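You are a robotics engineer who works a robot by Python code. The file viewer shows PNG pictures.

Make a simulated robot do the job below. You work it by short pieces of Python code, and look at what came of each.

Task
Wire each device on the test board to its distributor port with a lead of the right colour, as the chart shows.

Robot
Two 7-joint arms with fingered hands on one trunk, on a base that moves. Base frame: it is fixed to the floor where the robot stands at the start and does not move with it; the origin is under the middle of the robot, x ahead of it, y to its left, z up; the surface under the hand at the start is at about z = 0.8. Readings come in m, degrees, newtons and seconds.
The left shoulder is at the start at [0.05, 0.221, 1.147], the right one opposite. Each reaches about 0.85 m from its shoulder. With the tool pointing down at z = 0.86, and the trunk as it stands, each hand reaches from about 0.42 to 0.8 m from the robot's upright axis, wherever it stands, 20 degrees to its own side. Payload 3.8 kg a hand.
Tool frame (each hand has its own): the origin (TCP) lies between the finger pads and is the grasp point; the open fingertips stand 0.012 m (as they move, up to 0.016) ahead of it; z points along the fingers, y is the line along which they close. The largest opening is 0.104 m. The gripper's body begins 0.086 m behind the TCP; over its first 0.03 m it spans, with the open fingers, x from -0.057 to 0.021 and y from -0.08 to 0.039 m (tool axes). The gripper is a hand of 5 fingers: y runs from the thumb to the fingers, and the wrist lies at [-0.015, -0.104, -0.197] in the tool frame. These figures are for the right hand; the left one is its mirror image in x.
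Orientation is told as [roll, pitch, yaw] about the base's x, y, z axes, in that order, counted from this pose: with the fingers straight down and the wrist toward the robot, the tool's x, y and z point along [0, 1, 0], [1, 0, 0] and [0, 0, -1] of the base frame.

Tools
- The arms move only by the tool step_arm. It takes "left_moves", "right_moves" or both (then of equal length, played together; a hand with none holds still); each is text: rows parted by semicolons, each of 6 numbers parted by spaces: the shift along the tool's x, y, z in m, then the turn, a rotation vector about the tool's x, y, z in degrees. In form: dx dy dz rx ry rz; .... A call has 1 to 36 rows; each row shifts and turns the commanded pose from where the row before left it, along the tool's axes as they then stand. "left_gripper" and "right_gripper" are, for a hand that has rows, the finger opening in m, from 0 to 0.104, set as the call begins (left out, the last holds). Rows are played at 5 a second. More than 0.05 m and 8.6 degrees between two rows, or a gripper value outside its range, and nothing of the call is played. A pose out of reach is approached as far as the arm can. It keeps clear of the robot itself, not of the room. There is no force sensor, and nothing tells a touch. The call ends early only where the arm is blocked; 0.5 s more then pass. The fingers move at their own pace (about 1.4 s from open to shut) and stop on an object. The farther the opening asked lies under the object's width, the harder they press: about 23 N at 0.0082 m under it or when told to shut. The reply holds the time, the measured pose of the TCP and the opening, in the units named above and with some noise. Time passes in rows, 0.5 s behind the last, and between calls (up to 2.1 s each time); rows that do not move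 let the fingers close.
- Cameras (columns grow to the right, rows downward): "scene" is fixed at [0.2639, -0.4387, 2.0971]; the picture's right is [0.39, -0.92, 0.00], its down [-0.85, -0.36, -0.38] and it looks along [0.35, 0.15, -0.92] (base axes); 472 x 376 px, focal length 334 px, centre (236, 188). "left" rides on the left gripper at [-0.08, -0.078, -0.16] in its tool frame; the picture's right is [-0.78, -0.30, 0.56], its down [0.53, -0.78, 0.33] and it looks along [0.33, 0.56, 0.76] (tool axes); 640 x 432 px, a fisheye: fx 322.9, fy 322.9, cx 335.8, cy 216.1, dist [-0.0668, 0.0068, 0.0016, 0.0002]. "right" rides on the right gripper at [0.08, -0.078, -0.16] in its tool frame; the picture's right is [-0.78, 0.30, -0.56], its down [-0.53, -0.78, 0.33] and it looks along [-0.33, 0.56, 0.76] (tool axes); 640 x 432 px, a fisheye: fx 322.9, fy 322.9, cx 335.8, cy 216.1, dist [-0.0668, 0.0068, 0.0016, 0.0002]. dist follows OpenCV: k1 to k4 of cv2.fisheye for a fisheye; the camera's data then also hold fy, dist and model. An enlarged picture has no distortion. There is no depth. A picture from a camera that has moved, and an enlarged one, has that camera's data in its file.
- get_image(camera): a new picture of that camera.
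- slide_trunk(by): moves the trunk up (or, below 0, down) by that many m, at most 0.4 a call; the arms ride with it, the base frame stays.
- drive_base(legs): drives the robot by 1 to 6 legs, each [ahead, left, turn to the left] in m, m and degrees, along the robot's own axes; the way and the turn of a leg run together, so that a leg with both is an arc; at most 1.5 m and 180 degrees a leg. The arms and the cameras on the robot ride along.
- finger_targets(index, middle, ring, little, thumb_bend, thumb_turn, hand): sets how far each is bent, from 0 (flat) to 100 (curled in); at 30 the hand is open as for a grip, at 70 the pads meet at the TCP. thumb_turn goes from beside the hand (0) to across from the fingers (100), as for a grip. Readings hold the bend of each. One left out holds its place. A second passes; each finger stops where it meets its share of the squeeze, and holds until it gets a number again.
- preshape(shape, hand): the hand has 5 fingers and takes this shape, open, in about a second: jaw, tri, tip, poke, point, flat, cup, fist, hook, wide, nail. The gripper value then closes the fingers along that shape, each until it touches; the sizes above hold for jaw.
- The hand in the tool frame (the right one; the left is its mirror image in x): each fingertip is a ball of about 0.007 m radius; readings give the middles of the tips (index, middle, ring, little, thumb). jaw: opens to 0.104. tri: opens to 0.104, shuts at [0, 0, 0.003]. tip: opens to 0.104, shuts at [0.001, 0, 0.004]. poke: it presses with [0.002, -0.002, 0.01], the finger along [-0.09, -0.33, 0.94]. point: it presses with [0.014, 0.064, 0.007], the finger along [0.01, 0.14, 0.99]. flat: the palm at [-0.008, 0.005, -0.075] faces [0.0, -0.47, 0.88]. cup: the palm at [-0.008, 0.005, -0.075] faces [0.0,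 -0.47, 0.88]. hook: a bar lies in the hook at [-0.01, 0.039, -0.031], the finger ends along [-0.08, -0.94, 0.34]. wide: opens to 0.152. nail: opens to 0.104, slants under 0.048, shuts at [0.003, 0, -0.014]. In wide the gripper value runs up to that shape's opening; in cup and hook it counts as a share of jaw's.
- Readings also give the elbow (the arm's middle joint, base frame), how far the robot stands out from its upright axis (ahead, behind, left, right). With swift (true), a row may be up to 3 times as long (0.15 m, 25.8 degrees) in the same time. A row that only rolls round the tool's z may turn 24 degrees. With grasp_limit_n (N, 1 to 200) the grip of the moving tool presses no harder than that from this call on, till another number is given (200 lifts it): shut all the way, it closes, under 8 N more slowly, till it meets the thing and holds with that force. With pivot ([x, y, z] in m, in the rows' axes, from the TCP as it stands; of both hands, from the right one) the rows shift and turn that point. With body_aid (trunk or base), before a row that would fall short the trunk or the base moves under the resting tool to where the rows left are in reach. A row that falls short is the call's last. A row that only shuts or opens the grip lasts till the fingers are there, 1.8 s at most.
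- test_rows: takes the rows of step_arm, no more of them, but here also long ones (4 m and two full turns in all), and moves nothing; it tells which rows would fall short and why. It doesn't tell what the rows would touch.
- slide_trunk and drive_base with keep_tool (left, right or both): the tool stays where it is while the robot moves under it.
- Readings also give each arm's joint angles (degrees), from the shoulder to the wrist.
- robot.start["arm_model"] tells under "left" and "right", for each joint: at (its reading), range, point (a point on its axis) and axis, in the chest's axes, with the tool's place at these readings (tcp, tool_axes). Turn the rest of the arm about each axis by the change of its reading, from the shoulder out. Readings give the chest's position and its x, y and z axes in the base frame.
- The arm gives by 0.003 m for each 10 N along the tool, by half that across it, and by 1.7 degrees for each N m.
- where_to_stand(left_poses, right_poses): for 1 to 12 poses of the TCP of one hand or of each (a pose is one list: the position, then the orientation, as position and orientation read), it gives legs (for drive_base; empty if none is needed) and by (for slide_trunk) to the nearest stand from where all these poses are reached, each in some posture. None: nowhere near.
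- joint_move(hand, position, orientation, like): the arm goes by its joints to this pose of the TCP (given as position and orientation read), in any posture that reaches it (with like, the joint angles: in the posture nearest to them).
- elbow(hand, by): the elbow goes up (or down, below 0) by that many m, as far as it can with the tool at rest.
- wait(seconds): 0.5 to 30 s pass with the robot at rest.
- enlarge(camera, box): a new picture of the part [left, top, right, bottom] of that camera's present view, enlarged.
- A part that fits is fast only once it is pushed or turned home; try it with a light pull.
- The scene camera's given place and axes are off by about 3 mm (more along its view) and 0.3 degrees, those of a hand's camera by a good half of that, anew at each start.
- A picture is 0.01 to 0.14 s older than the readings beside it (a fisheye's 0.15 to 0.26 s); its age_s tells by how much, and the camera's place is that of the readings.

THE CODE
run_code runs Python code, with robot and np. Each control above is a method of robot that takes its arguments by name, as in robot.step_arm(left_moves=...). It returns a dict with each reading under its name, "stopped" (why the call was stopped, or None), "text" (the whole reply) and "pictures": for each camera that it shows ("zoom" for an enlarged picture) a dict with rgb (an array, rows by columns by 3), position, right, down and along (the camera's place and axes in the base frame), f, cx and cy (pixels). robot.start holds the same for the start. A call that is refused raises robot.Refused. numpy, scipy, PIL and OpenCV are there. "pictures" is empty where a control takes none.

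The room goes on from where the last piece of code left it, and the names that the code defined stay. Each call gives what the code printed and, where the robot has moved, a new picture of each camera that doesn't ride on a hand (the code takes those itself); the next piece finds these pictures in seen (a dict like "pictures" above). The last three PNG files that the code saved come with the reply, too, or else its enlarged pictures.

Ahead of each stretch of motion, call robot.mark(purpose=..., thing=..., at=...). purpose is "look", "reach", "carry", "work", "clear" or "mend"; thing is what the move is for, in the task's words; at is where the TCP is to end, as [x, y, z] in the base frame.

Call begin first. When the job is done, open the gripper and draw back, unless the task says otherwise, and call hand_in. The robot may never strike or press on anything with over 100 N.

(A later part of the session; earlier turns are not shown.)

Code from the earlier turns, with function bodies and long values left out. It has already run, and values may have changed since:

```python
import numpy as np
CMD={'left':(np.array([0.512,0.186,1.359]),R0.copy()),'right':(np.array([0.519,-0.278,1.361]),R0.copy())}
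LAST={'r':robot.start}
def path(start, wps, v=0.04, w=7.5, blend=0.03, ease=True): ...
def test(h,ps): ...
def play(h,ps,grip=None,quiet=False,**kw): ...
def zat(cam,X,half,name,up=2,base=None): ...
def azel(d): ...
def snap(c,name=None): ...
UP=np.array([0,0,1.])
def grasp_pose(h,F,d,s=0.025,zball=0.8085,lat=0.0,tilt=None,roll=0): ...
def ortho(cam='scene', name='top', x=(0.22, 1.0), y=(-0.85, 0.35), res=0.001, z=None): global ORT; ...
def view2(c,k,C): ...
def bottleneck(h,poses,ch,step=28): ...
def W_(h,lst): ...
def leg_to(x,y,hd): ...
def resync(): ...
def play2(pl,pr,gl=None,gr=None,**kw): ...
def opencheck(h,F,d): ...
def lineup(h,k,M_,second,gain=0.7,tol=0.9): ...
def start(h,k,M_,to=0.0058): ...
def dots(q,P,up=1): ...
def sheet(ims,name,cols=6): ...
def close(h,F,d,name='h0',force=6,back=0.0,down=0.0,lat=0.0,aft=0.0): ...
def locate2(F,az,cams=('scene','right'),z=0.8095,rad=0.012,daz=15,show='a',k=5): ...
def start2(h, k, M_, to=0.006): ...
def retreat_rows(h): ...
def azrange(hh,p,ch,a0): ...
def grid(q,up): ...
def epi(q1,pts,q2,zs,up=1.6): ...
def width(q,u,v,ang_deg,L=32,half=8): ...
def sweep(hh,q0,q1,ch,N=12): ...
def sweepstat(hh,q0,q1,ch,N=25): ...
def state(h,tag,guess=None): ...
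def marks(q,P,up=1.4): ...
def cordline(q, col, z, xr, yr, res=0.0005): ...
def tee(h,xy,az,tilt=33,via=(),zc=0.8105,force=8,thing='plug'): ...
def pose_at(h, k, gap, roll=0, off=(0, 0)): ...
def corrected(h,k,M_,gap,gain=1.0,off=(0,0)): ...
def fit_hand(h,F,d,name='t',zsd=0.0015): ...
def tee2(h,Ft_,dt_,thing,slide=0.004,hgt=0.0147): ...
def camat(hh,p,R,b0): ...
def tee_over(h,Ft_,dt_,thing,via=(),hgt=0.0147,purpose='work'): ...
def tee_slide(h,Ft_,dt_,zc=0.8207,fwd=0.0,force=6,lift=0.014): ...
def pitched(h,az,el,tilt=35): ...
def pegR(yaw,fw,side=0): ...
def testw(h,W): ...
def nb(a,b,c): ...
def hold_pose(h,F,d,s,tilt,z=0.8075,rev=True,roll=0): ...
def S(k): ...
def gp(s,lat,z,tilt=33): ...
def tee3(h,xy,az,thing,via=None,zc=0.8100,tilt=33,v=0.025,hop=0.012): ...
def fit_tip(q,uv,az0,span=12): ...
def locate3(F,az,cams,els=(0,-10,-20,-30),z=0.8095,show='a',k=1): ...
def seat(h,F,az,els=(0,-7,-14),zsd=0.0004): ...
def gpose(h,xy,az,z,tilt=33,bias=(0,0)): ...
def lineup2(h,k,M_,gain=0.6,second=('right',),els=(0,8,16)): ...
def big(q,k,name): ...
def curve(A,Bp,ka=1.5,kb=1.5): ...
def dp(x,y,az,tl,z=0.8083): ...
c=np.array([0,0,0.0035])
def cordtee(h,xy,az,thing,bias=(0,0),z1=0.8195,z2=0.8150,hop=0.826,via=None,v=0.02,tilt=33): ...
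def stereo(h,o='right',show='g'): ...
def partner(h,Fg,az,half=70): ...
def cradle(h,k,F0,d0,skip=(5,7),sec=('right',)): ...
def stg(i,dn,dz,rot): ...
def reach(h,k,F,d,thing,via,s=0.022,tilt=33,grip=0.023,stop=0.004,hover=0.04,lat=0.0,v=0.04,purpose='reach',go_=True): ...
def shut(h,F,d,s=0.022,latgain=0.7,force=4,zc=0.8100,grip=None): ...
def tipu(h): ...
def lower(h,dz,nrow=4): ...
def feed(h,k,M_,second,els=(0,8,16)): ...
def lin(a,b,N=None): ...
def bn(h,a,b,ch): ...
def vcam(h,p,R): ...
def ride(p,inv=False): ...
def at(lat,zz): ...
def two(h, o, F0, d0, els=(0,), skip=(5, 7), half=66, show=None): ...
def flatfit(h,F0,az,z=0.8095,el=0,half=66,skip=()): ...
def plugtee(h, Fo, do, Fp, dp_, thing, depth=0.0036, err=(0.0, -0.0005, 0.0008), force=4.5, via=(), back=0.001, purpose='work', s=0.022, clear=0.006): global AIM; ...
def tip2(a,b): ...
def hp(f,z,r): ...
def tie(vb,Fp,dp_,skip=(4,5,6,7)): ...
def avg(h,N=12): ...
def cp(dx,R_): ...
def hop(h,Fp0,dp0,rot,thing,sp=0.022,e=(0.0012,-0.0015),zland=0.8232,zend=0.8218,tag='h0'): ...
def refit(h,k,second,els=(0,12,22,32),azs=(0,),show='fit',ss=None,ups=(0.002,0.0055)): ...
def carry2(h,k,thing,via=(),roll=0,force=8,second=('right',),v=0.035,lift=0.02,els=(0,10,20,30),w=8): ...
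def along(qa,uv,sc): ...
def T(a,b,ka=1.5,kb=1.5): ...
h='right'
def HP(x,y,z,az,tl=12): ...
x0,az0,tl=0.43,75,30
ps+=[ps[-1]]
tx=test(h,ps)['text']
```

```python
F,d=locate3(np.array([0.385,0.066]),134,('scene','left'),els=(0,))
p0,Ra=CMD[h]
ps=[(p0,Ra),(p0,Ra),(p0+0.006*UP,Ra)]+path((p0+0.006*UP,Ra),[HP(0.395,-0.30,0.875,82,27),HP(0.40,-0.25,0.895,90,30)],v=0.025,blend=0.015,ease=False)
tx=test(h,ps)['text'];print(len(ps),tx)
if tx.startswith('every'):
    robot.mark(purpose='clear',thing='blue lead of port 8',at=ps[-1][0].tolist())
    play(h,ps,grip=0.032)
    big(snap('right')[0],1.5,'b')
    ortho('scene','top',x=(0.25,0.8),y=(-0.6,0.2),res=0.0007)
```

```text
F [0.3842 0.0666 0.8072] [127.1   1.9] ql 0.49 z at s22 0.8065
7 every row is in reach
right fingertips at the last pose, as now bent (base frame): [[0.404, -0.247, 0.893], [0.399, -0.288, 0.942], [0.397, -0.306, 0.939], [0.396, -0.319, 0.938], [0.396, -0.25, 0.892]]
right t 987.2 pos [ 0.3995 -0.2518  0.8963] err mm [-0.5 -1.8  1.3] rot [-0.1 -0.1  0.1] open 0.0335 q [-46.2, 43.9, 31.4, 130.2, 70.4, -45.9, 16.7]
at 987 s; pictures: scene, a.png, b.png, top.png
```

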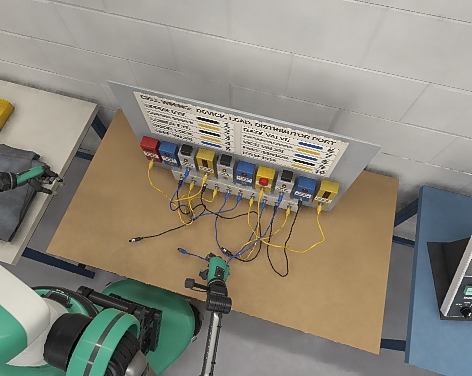

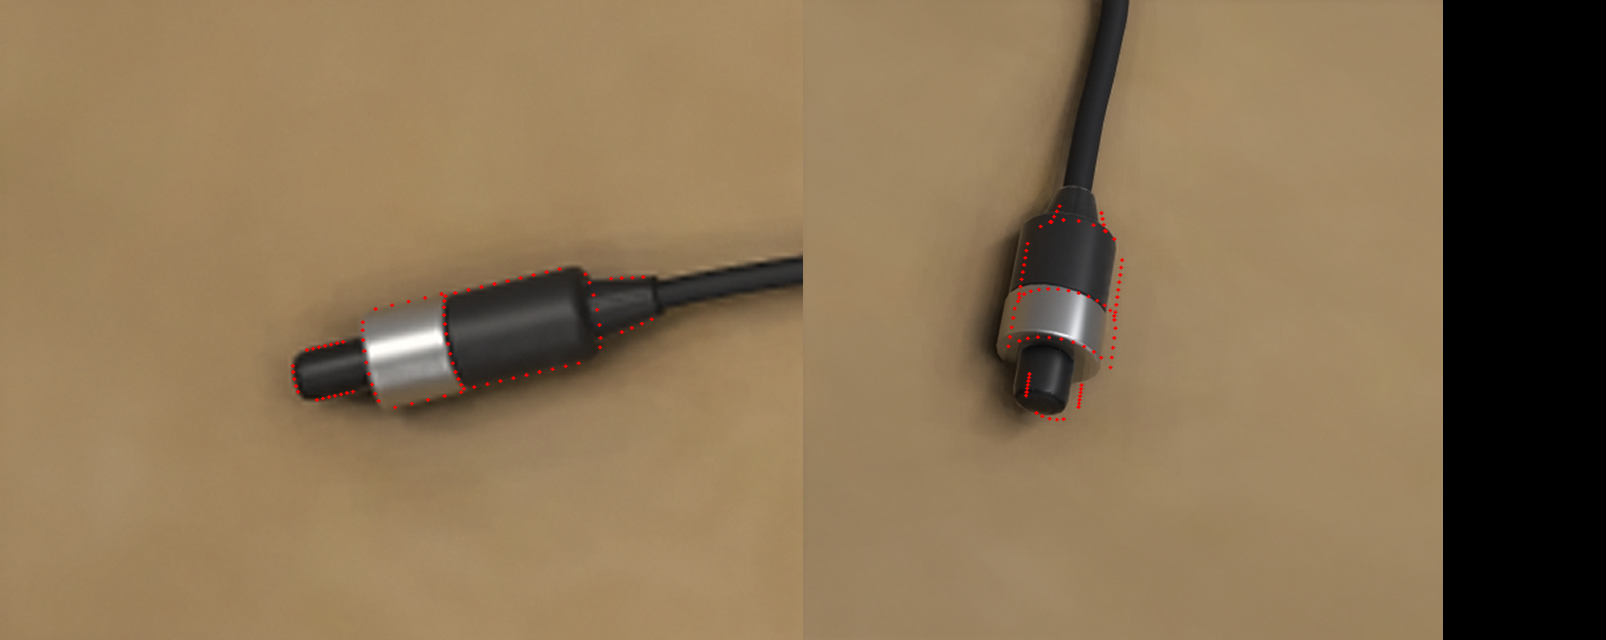

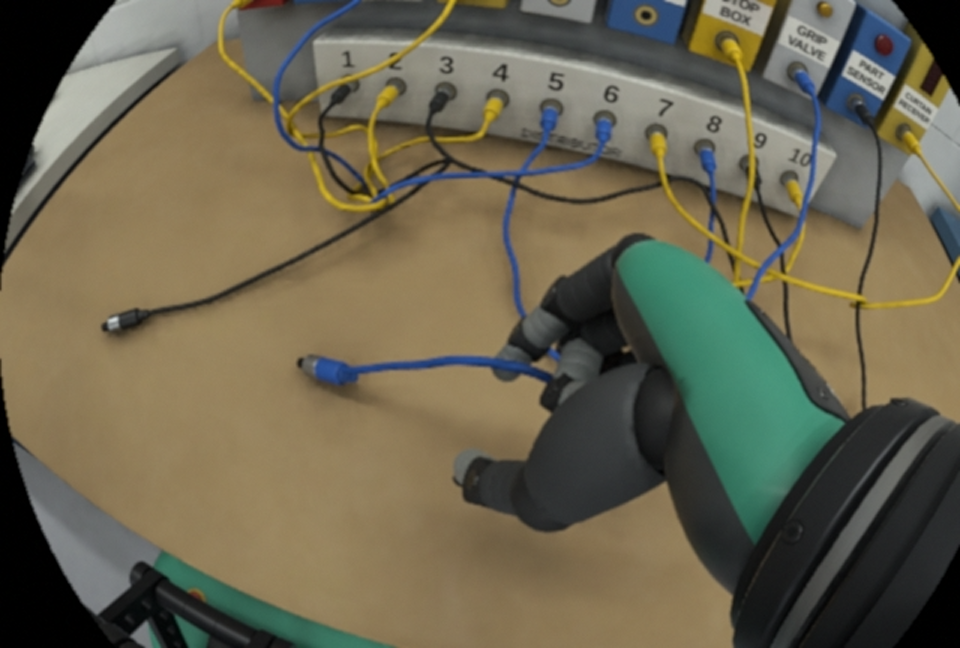

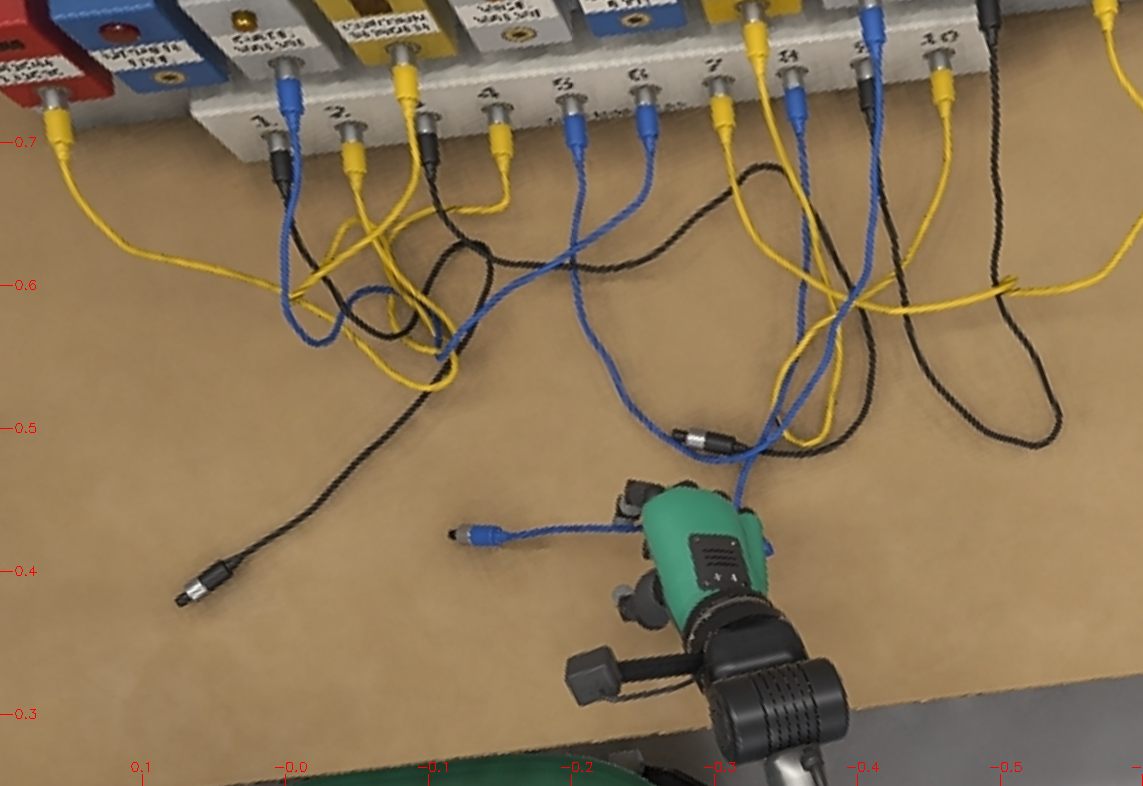

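```python
big(zat('left',[0.41,-0.26,0.87],60,'t',0),1.5,'a');big(zat('right',[0.41,-0.27,0.90],70,'t',0),1.5,'b')
```

```text
at 987 s; pictures: a.png, b.png
```

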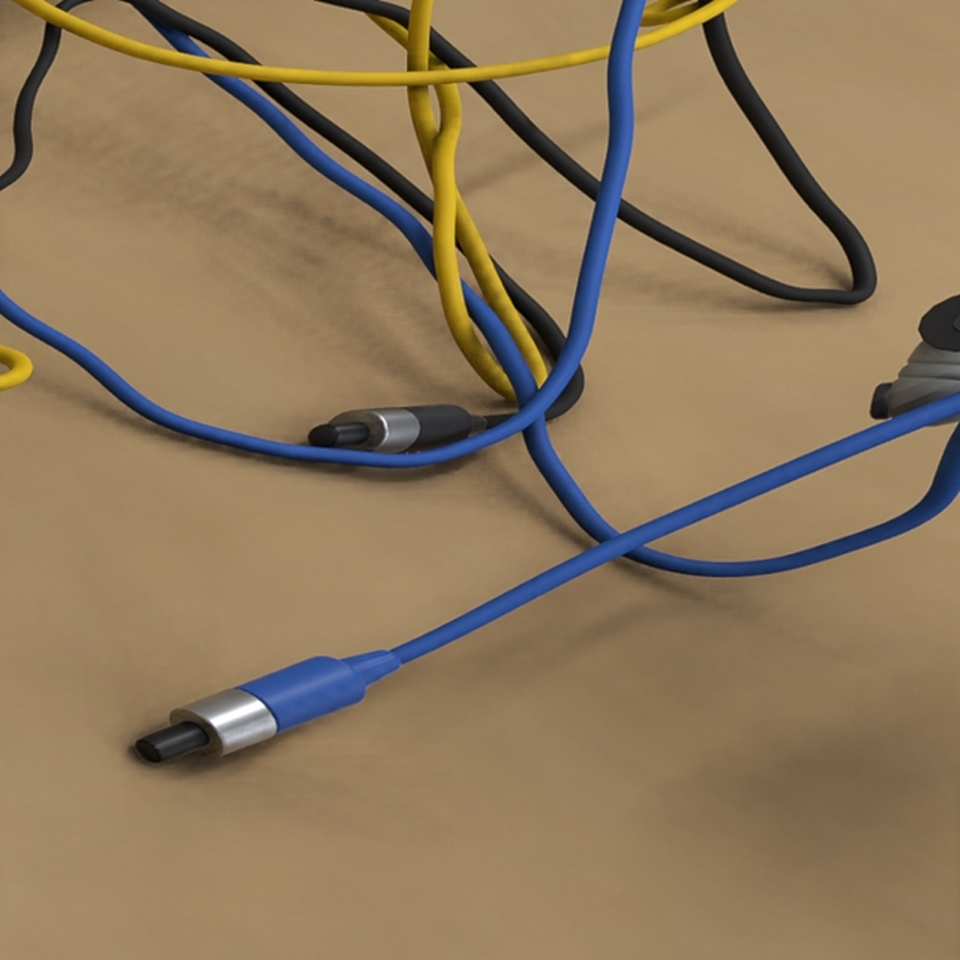

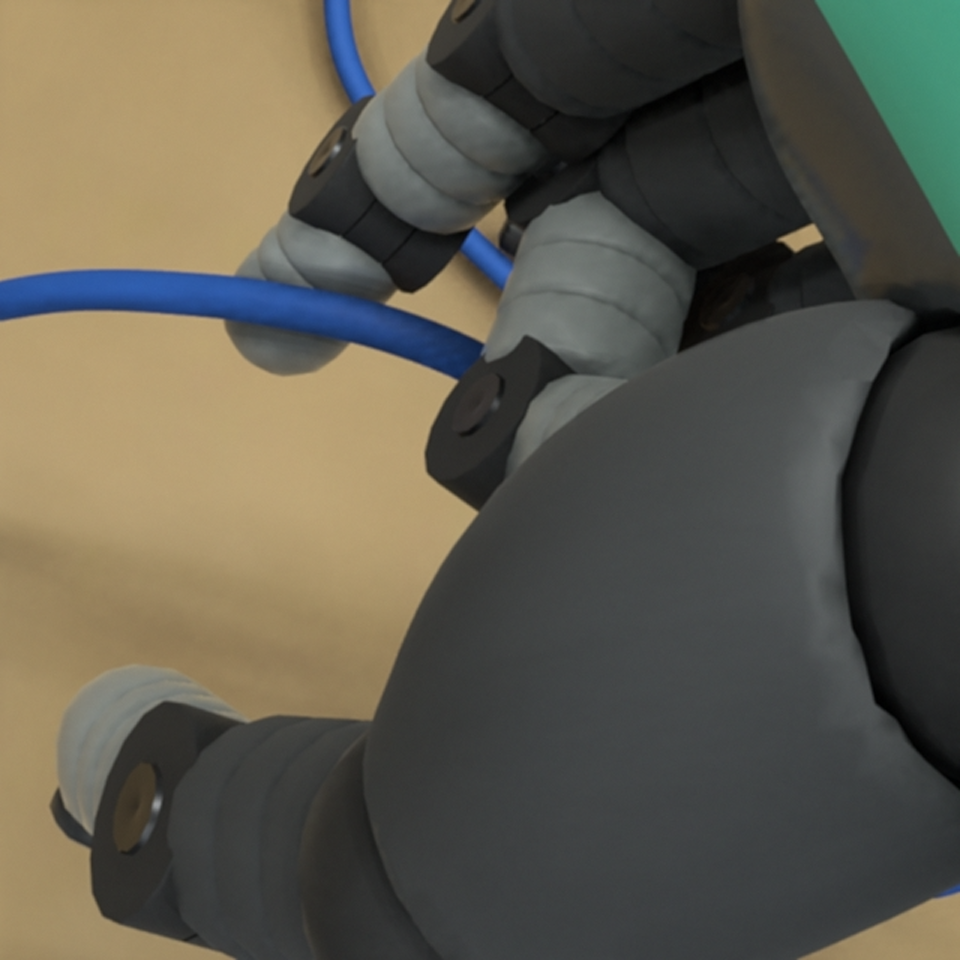

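```python
p0,Ra=CMD[h]
ps=[(p0+np.array([-0.005,0,-0.008])*i,Ra) for i in (1,2,3,4)];ps+=[ps[-1]]
tx=test(h,ps)['text'];print(len(ps),tx)
if tx.startswith('every'):
    robot.mark(purpose='clear',thing='blue lead of port 8',at=ps[-1][0].tolist())
    play(h,ps,grip=0.09)
    big(zat('left',[0.41,-0.26,0.85],60,'t',0),1.5,'a');big(snap('right')[0],1.5,'b')
```

```text
5 every row is in reach
right fingertips at the last pose, as now bent (base frame): [[0.405, -0.25, 0.86], [0.378, -0.282, 0.9], [0.374, -0.301, 0.899], [0.373, -0.314, 0.899], [0.357, -0.25, 0.861]]
right t 988.6 pos [ 0.3812 -0.2513  0.8631] err mm [ 1.2 -1.3  0.1] rot [ 0.  -0.1  0.1] open 0.0901 q [-48.8, 40.7, 28.3, 128.6, 69.8, -41.7, 11.4]
at 989 s; pictures: scene, a.png, b.png
```

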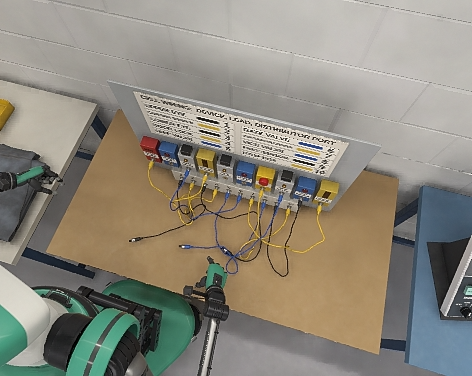

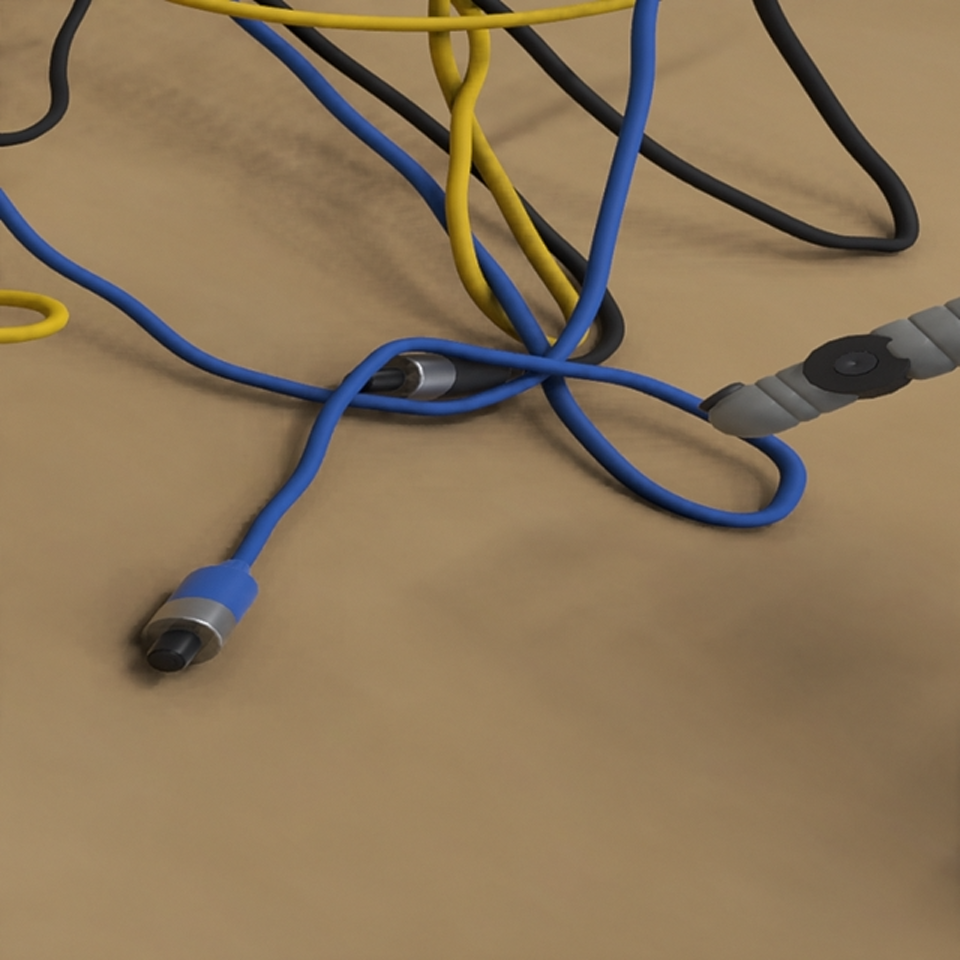

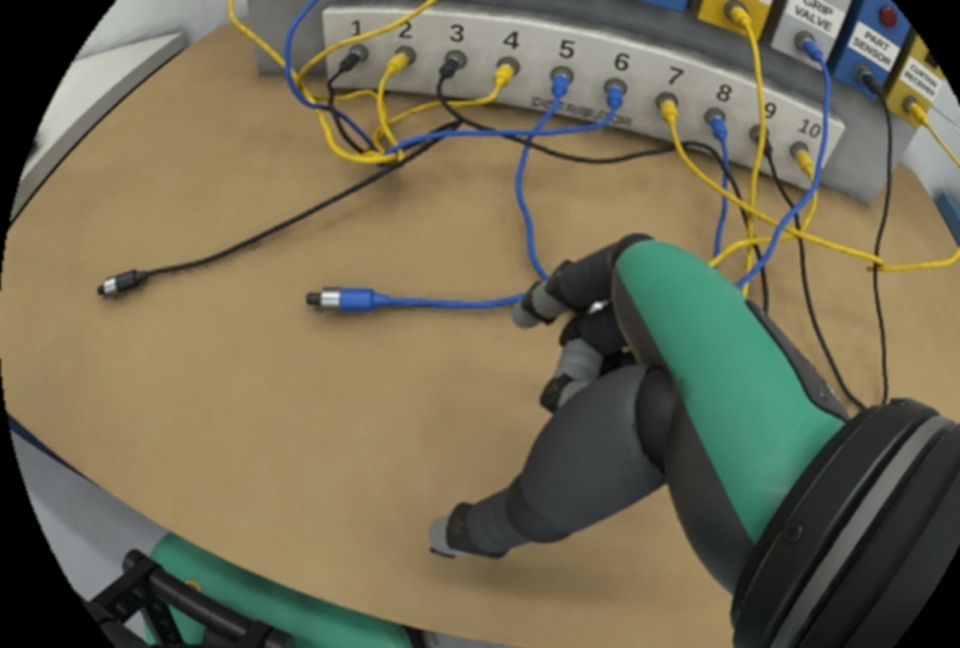

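```python
ortho('scene','top',x=(0.33,0.73),y=(-0.5,0.12),res=0.0005)
Fb,db=locate3(np.array([0.44,-0.125]),105,('scene',),els=(0,))
```

```text
F [ 0.4399 -0.1256  0.8105] [109.4  -0.6] ql 0.88 z at s22 0.8107
at 989 s; pictures: top.png, a.png
```

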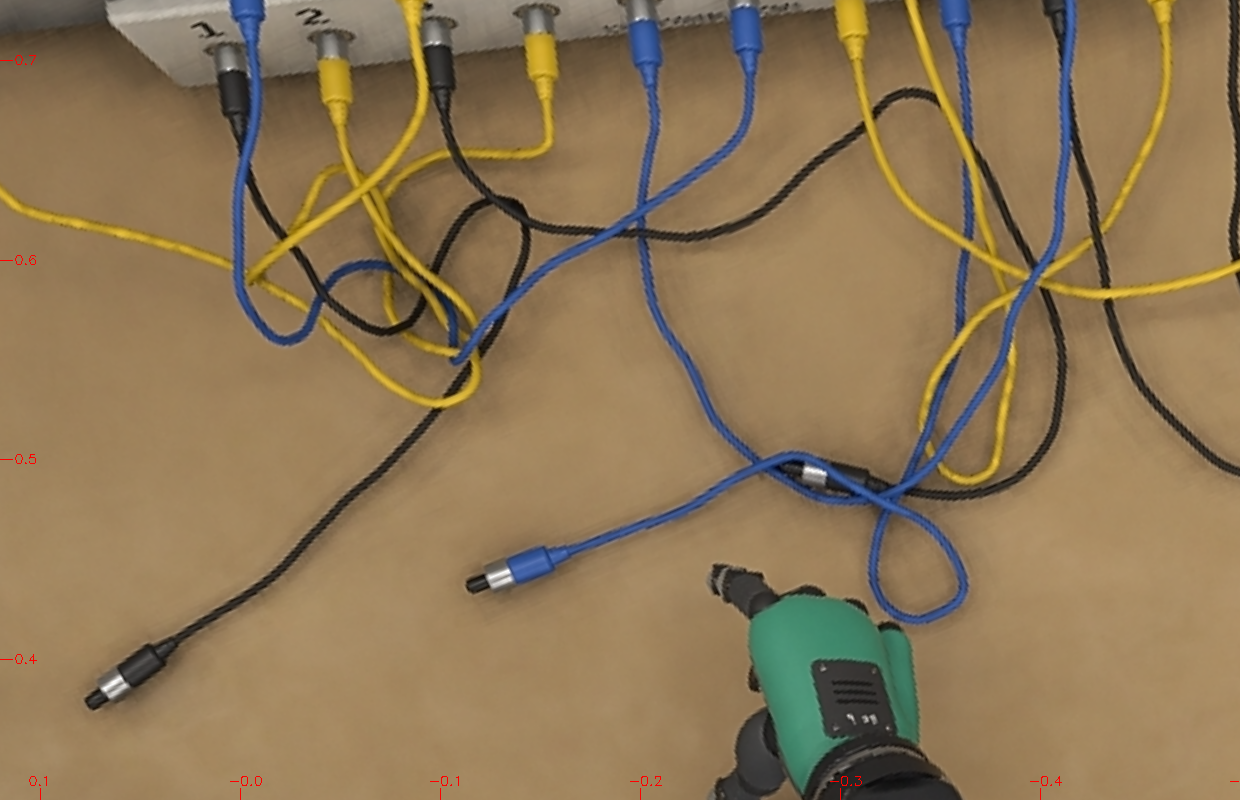

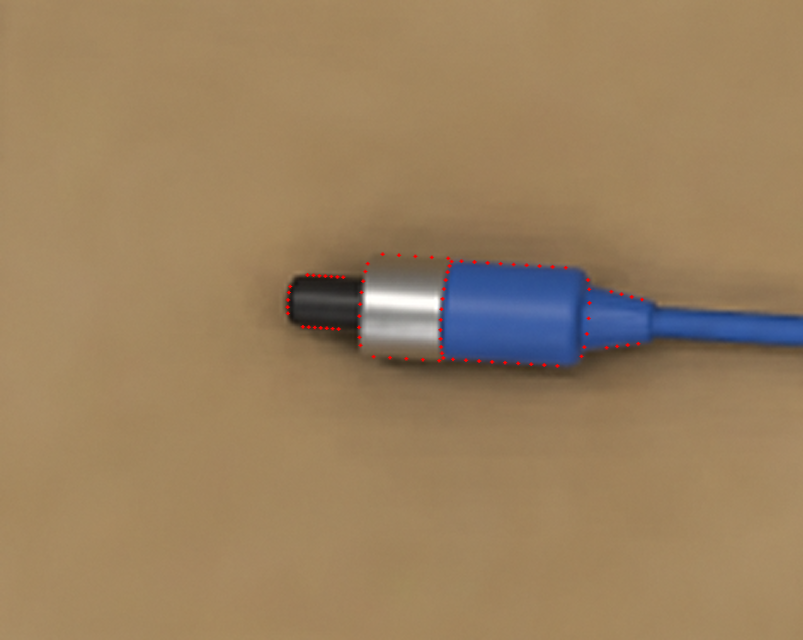

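```python
F,d=locate3(np.array([0.385,0.066]),130,('scene',),els=(0,))
az=azel(d)[0];G=F-0.0225*d;Gb=Fb-0.021*db;print(G,Gb)
pg,Rg=grasp_pose(h,F,d,s=0.0225,tilt=31)
wps=[HP(0.385,-0.10,0.875,110,31),(pg+0.035*UP,Rg),(pg,Rg),dp(0.345,0.118,135,31),dp(0.335,0.07,185,31),dp(0.37,-0.02,240,31),dp(0.425,-0.11,258,31),dp(Gb[0],Gb[1],265,31,0.826),dp(0.42,-0.13,240,31,0.86),dp(0.41,-0.03,150,31,0.89),dp(0.48,0.03,70,31,0.93),dp(0.60,0.008,7,33,0.967)]
ps=path(CMD[h],wps);print(len(ps));print(test(h,ps)['text'])
```

```text
F [0.3841 0.0658 0.8091] [126.8   0.9] ql 0.83 z at s22 0.8087
[0.3976 0.0478 0.8087] [ 0.4469 -0.1455  0.8107]
63
every row is in reach
right fingertips at the last pose, as now bent (base frame): [[0.608, -0.046, 0.967], [0.567, 0.005, 1.006], [0.547, 0.006, 1.004], [0.535, 0.006, 1.003], [0.595, 0.059, 0.969]]
at 989 s; pictures: scene, a.png
```

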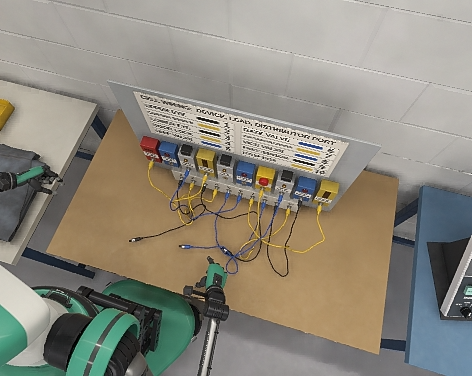

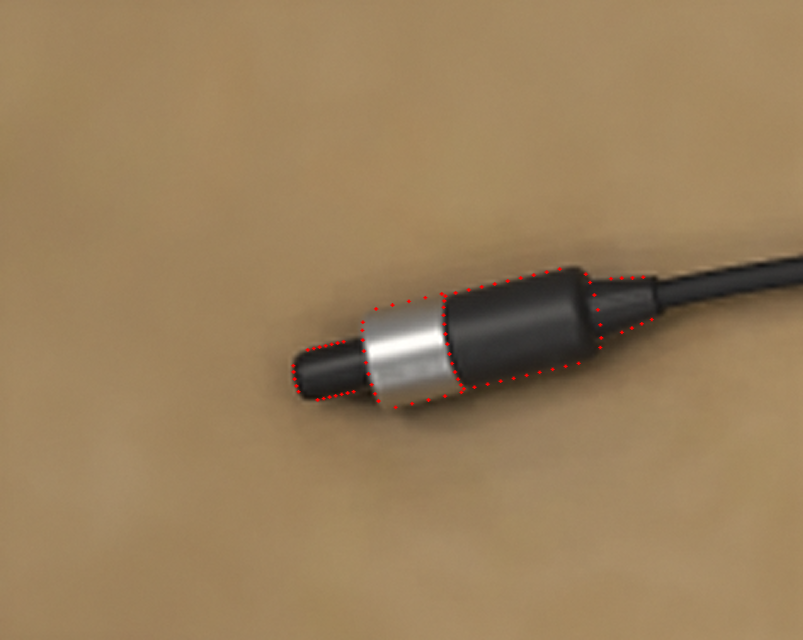

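```python
o=reach(h,None,F,d,'black lead of port 1',[HP(0.388,-0.10,0.868,108,31)],s=0.0225,tilt=31,grip=0.025,stop=0.009,hover=0.035)
if o:F,d=o
```

```text
12 every row is in reach
right t 991.3 pos [0.399  0.0459 0.8218] err mm [ 0.3 -0.4  1.3] rot [0.3 0.2 0. ] open 0.0256 q [6.8, 30.8, -32.9, 111.3, 52.8, -54.4, 11.1] 
open: s 19.6 up -9.1 lat 0.0 | pitch 2.2 yaw 0.9 | F(d,u,y) [ 22.  -11.2   0.3] ql 0.77 [0.3858 0.0646 0.8096] [125.9  -0.7] tcp [0.3983 0.0473 0.8219]
at 991 s; pictures: scene, g.png
```

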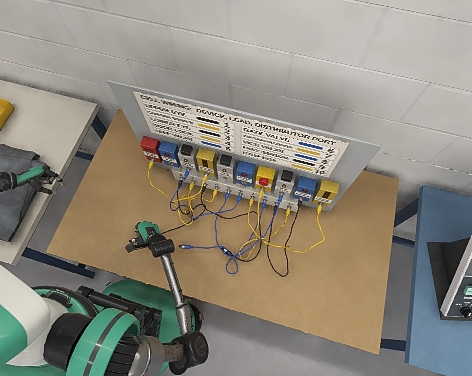

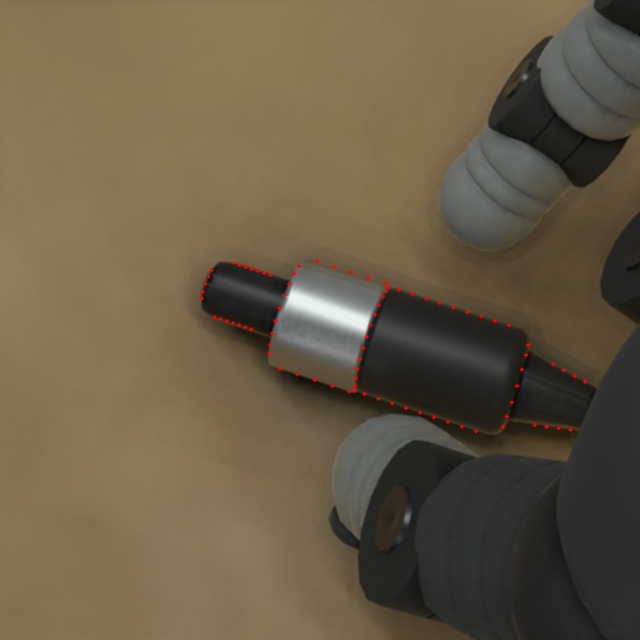

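```python
im=shut(h,F,d,s=0.0232,zc=0.8104,force=3,latgain=0.9)
p0,Ra=CMD[h];zz=(p0+Ra@c)[2]+0.0003;g0=p0+Ra@c;print(g0)
ps=path(CMD[h],[dp(0.372,0.084,128,31,zz),dp(0.345,0.115,137,31,zz)],v=0.014,blend=0.01);ps+=[ps[-1]]*2
tx=test(h,ps)['text'];print(len(ps),tx[:30])
if tx.startswith('every'):
    robot.mark(purpose='carry',thing='black lead of port 1, slack drawn out',at=ps[-1][0].tolist())
    play(h,ps,grip=0.0,grasp_limit_n=4);im2=state(h,'pulled');sheet([im,im2],'g')
    ortho('scene','top',x=(0.27,0.73),y=(-0.3,0.2),res=0.0005)
```

```text
closed s 23.5 up 2.0 lat -2.6 | pitch 1.8 yaw 0.4 | F(d,u,y) [25.5 -0.1 -2.5] ql 0.52 z 0.8128 cmd 0.8104 [0.0021 0.0101 0.0043] [ 0.0011 -0.0137  0.0032]
[0.4005 0.0453 0.8074]
10 every row is in reach
right fi
right t 996.0 pos [0.3484 0.1136 0.8122] err mm [ 2.1 -0.2  1.5] rot [0.1 0.1 0. ] open 0.0066 q [9.1, 23.2, -41.7, 109.5, 47.2, -57.6, 8.5] 
pulled s 23.2 up 1.9 lat -2.3 | pitch 2.6 yaw 0.5 | F(d,u,y) [25.1  0.1 -2.1] ql 0.56 z 0.8122 cmd 0.8107 [0.0021 0.0101 0.0043] [ 0.0011 -0.0137  0.0032]
at 996 s; pictures: scene, g.png, top.png
```

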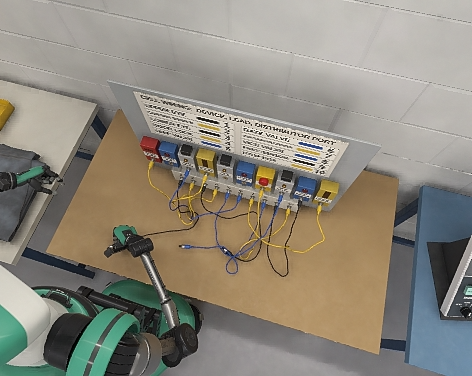

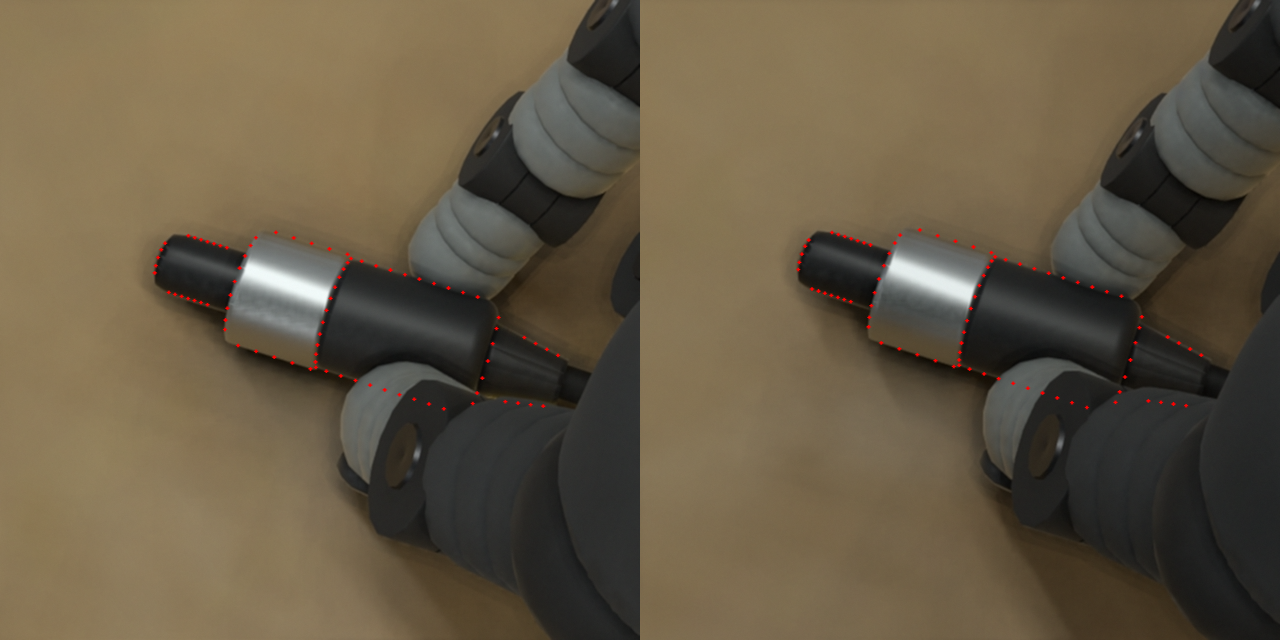

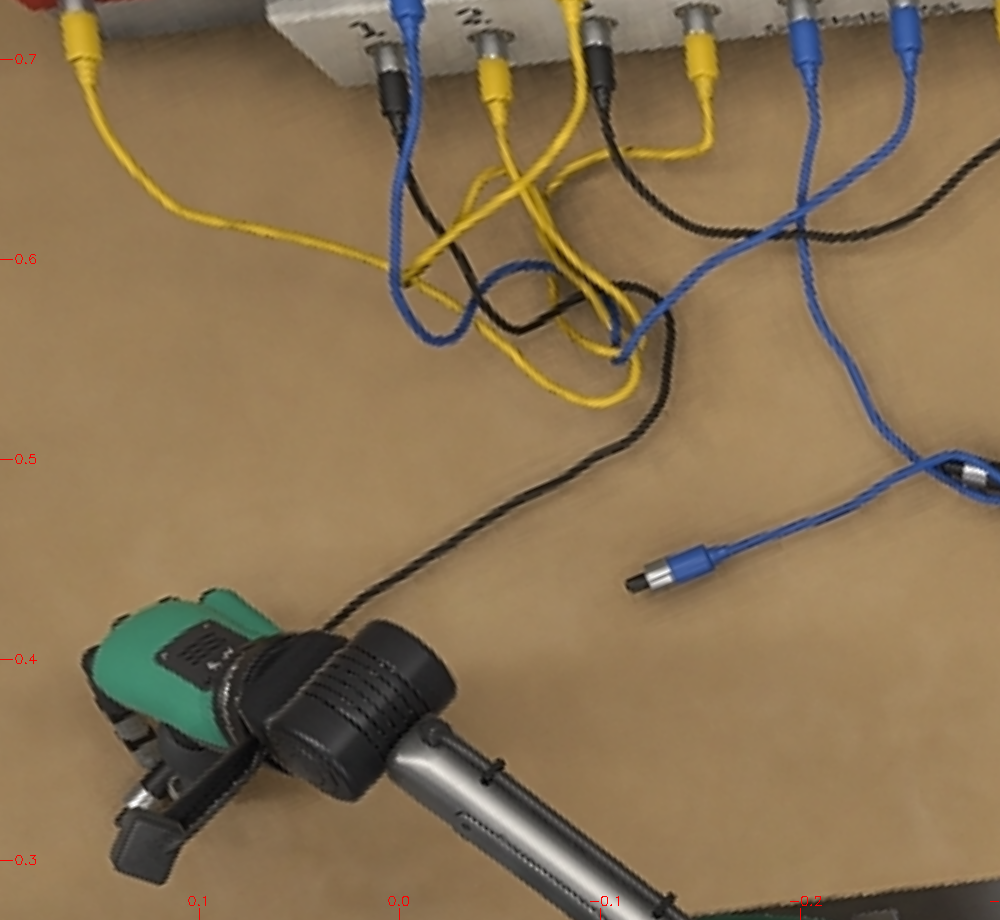

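```python
ps=path(CMD[h],[dp(0.332,0.085,172,31,zz),dp(0.340,0.03,212,31,zz),dp(0.372,-0.05,240,31,zz),dp(0.402,-0.133,252,31,zz)],v=0.02,w=7.5,blend=0.02);ps+=[ps[-1]]*2
tx=test(h,ps)['text'];print(len(ps),tx[:30])
if tx.startswith('every'):
    robot.mark(purpose='carry',thing='black lead of port 1, slid beside the blue plug',at=ps[-1][0].tolist())
    play(h,ps,grip=0.0,grasp_limit_n=4);im2=state(h,'dragged')
    Fp,dp_,imp=flatfit(h,Fb,azel(db)[0]);sheet([im2,imp],'g')
    ortho('scene','top',x=(0.27,0.73),y=(-0.3,0.2),res=0.0005)
```

```text
22 every row is in reach
right fi
right t 1000.5 pos [ 0.4048 -0.1331  0.8126] err mm [ 2.2 -1.8  1.9] rot [-0.  -0.1  0.1] open 0.0039 q [65.1, 27.3, -91.0, 71.2, 96.8, -107.4, -99.2] 
dragged s 23.7 up 0.3 lat -1.6 | pitch 3.7 yaw 1.3 | F(d,u,y) [25.6 -1.1 -1. ] ql 0.52 z 0.8126 cmd 0.8107 [0.0015 0.0111 0.0049] [ 0.0011 -0.0144  0.004 ]
fit [ 0.441  -0.125   0.8096] [110.2  -0.7] ql 0.69
at 1001 s; pictures: scene, g.png, top.png
```

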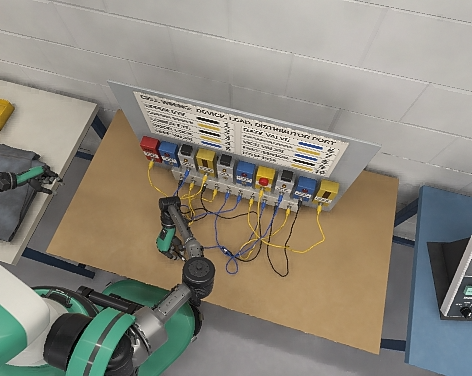

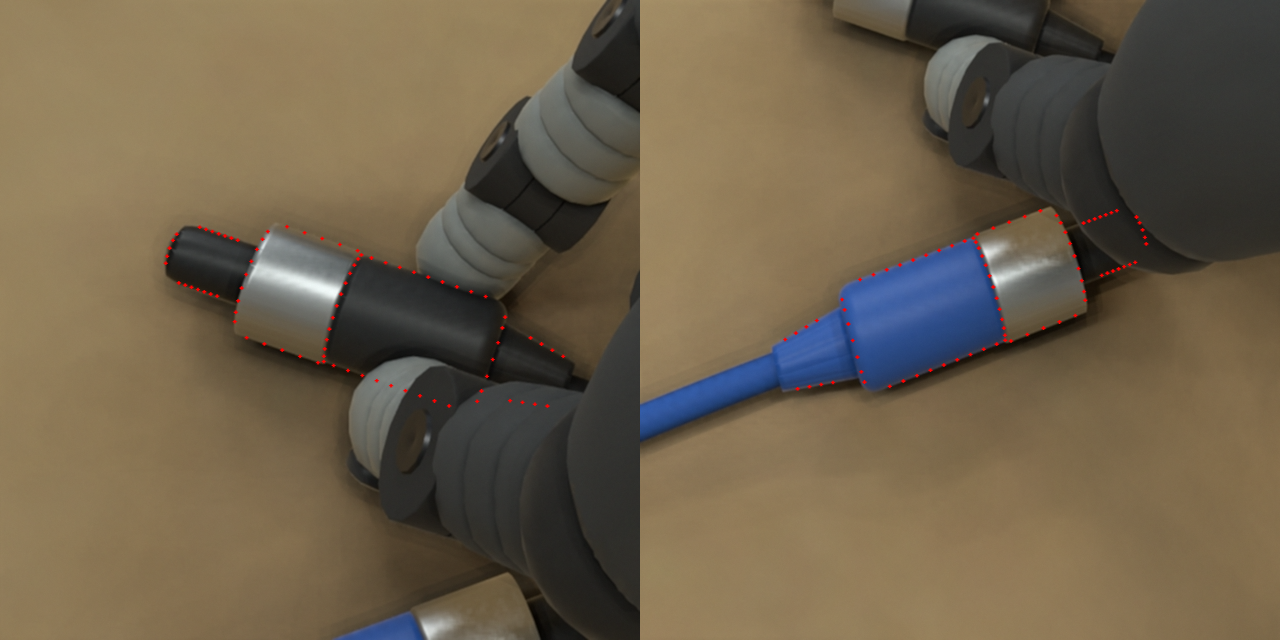

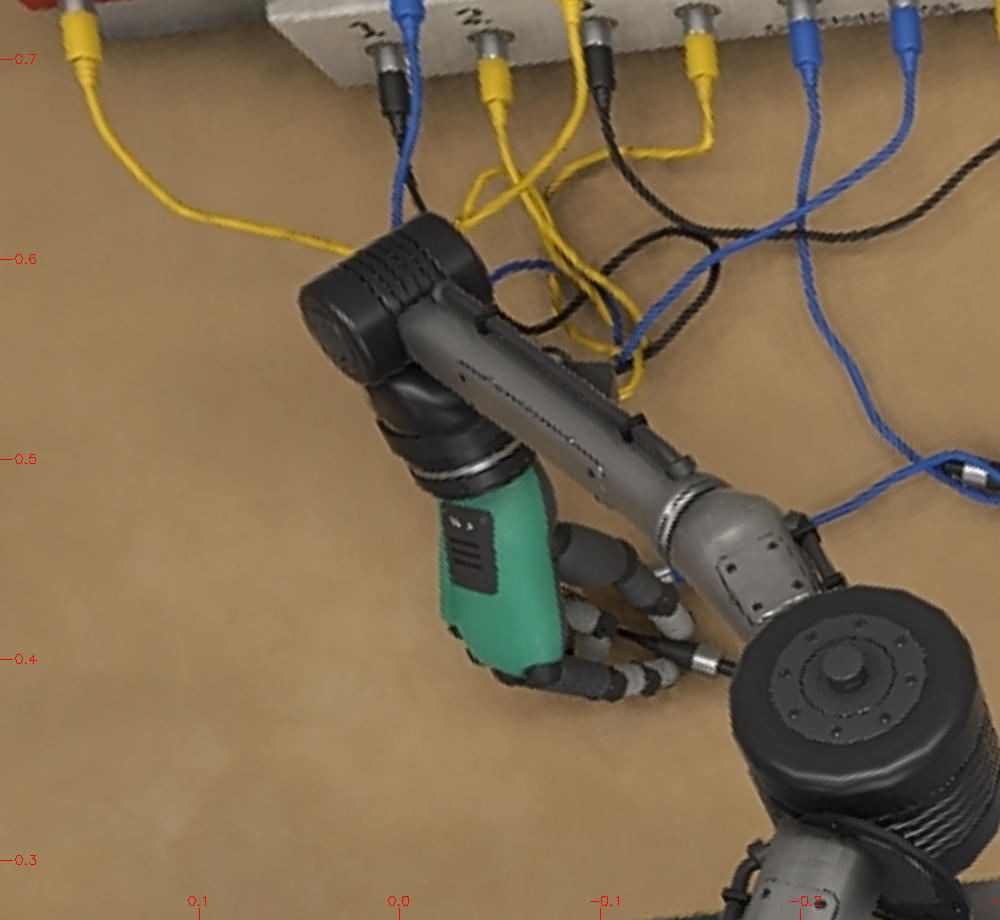

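```python
big(zat('left',[0.43,-0.10,0.82],50,'t2',0),1.5,'a')
import re
# earlier hops: what the pinch read just before
print(LAST['r']['text'][:1500])
```

```text
clock: 1000.5
left_position: [0.4369, 0.3611, 0.9573]
left_orientation: [-35.4, -0.2, -1.3]
left_opening: 0.0204
left_shape: tip
left_bend: [60.0, 93.0, 95.0, 96.0, 62.0, 100.0]
left_fingertips: [[-0.0008, 0.0189, 0.004], [0.0091, -0.0041, -0.0474], [0.0242, -0.007, -0.0566], [0.0361, -0.0093, -0.0605], [0.0002, -0.019, 0.0035]]
left_joint angles: [-10.6, 52.2, 16.8, 111.3, 86.3, -62.5, 8.0]
left_elbow: [0.0077, 0.4724, 1.0589]
right_position: [0.4048, -0.1331, 0.8126]
right_orientation: [31.0, 0.1, 162.1]
right_opening: 0.0039
right_shape: tip
right_bend: [65.0, 98.0, 100.0, 100.0, 68.0, 100.0]
right_fingertips: [[0.0015, 0.0111, 0.0049], [-0.0082, -0.0031, -0.0556], [-0.0241, -0.0066, -0.0611], [-0.0355, -0.0068, -0.0673], [0.0011, -0.0144, 0.004]]
right_joint angles: [65.1, 27.3, -91.0, 71.2, 96.8, -107.4, -99.2]
right_elbow: [0.3357, -0.2827, 1.1003]
right joints allow a turn about the tool's z of: [180.0, -80.0]
trunk travel left (down, up): [-0.306, 0.151]
robot x, y, heading: [0.0418, 0.018, 5.5]
stands out: [0.553, 0.355, 0.527, 0.396]
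chest position: [0.0251, 0.0164, 1.2347]
chest axes: [[0.9937, 0.0936, -0.0613], [-0.0938, 0.9956, -0.0003], [0.061, 0.006, 0.9981]]
at 1001 s; pictures: a.png
```

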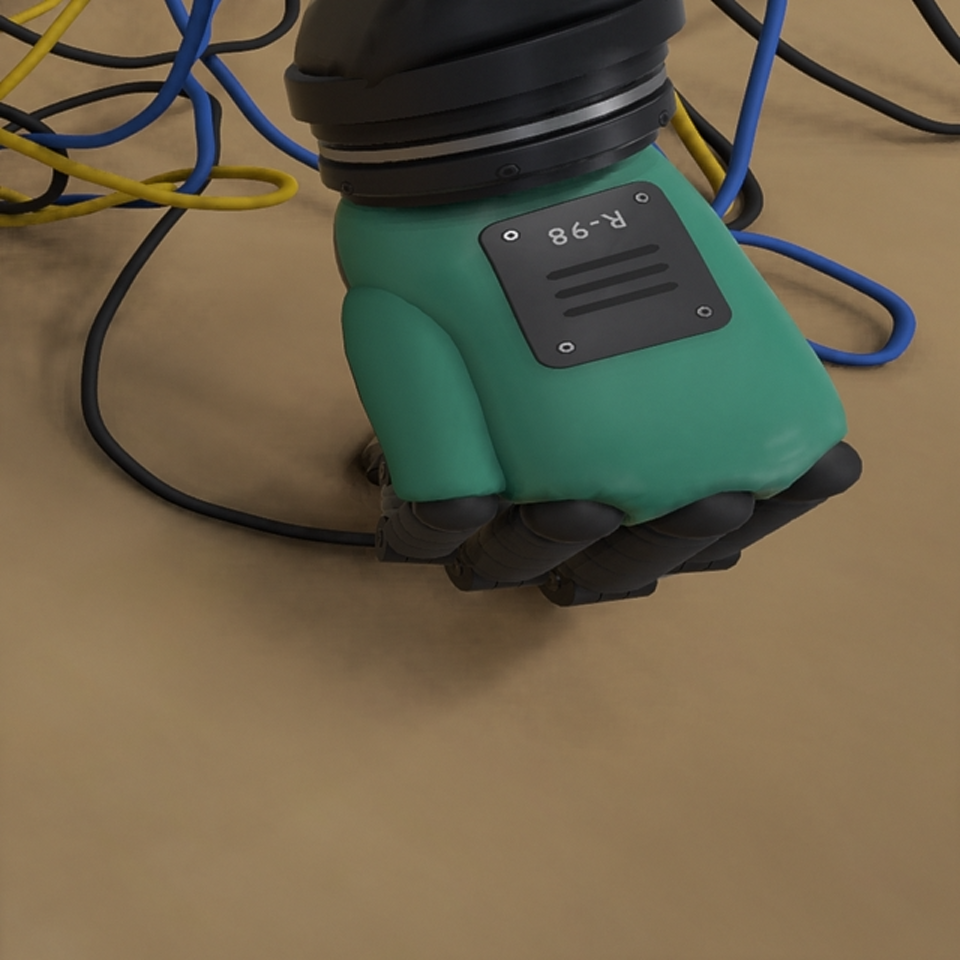

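```python
p0,Ra=CMD[h];p1=p0-0.0012*UP
robot.mark(purpose='work',thing='black lead of port 1, fingers settled on the plug',at=p1.tolist())
play(h,[(p1,Ra)]*3,grip=0.0,grasp_limit_n=1.2,quiet=True);im=state(h,'settled');print('tips u %.1f'%(tipu(h)*1e3),LAST['r']['right_opening']);sheet([im],'g')
```

```text
settled s 23.4 up 1.8 lat -1.9 | pitch 3.0 yaw 0.5 | F(d,u,y) [25.3  0.1 -1.6] ql 0.56 z 0.8130 cmd 0.8095 [0.0015 0.0111 0.0049] [ 0.001  -0.0139  0.0026]
tips u 0.5 0.0076
at 1002 s; pictures: scene, g.png
```

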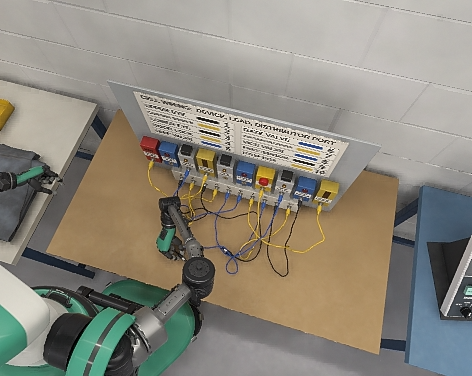

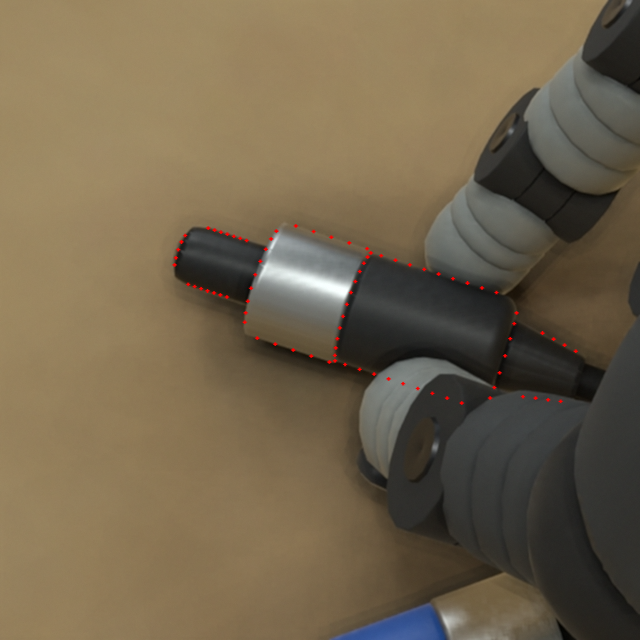

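```python
Fp,dp_,imp=flatfit(h,Fp,azel(dp_)[0])
p0,Ra=CMD[h];play(h,[(p0+0.0006*UP,Ra)]*2,grip=0.0,grasp_limit_n=3,quiet=True);state(h,'shut')
im=hop(h,Fp,dp_,14,'black lead of port 1',sp=0.021,e=(0.0018,-0.0014),zend=None)
if im is not None:sheet([im],'g')
```

```text
fit [ 0.4406 -0.124   0.8096] [109.9  -0.6] ql 0.46
shut s 23.4 up 2.1 lat -2.3 | pitch 3.0 yaw 0.2 | F(d,u,y) [25.2  0.4 -2.2] ql 0.54 z 0.8130 cmd 0.8101 [0.0012 0.0108 0.004 ] [ 0.001  -0.0139  0.0026]
hop 0.04517667059064276 [-0.0013  0.0001  0.0005]
right t 1003.8 pos [ 0.4493 -0.1411  0.8273] err mm [ 2.5 -0.8  4.1] rot [0.  0.2 0.1] open 0.0061 q [75.9, 20.6, -105.7, 64.2, 100.6, -107.3, -114.3] 
off [0.0007 0.0006]
rest s 23.7 up 1.2 lat -2.3 | pitch 3.8 yaw -1.3 | F(d,u,y) [25.5 -0.1 -2.8] ql 0.55 z 0.8273 cmd 0.8232 [0.0019 0.0096 0.0039] [ 0.0001 -0.0137  0.0033]
tips u 0.5 [ 0.4456 -0.1416  0.8268]
at 1004 s; pictures: scene, g.png
```

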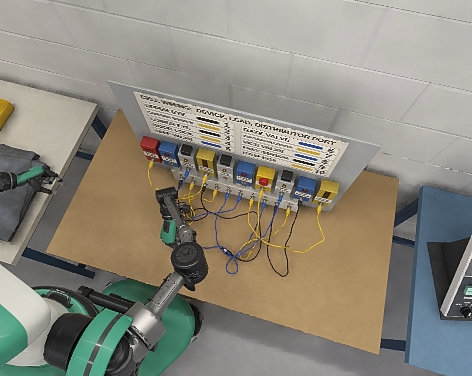

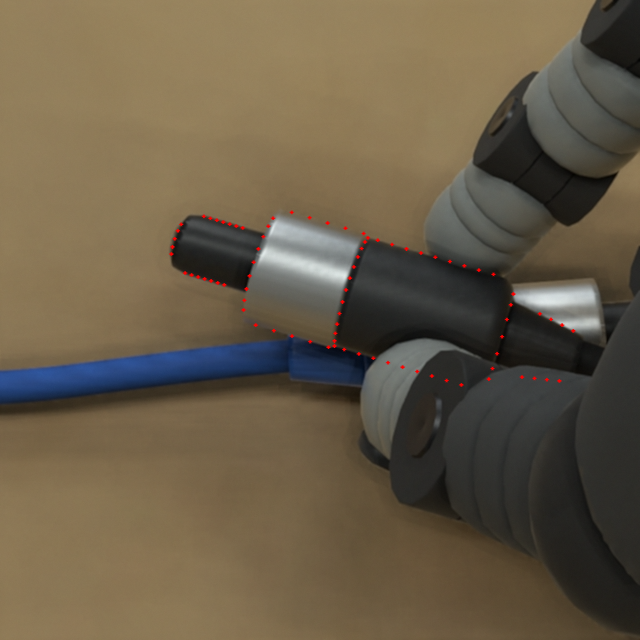

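```python
lower(h,0.0025,nrow=5)
```

```text
slid s 24.8 up 5.1 lat -1.7 | pitch 7.4 yaw -1.1 | F(d,u,y) [25.9  5.4 -2.2] ql 0.45 z 0.8223 cmd 0.8207 [0.0019 0.0096 0.0039] [ 0.0001 -0.0137  0.0033]
tips u 0.5
at 1005 s; pictures: scene, g.png
```

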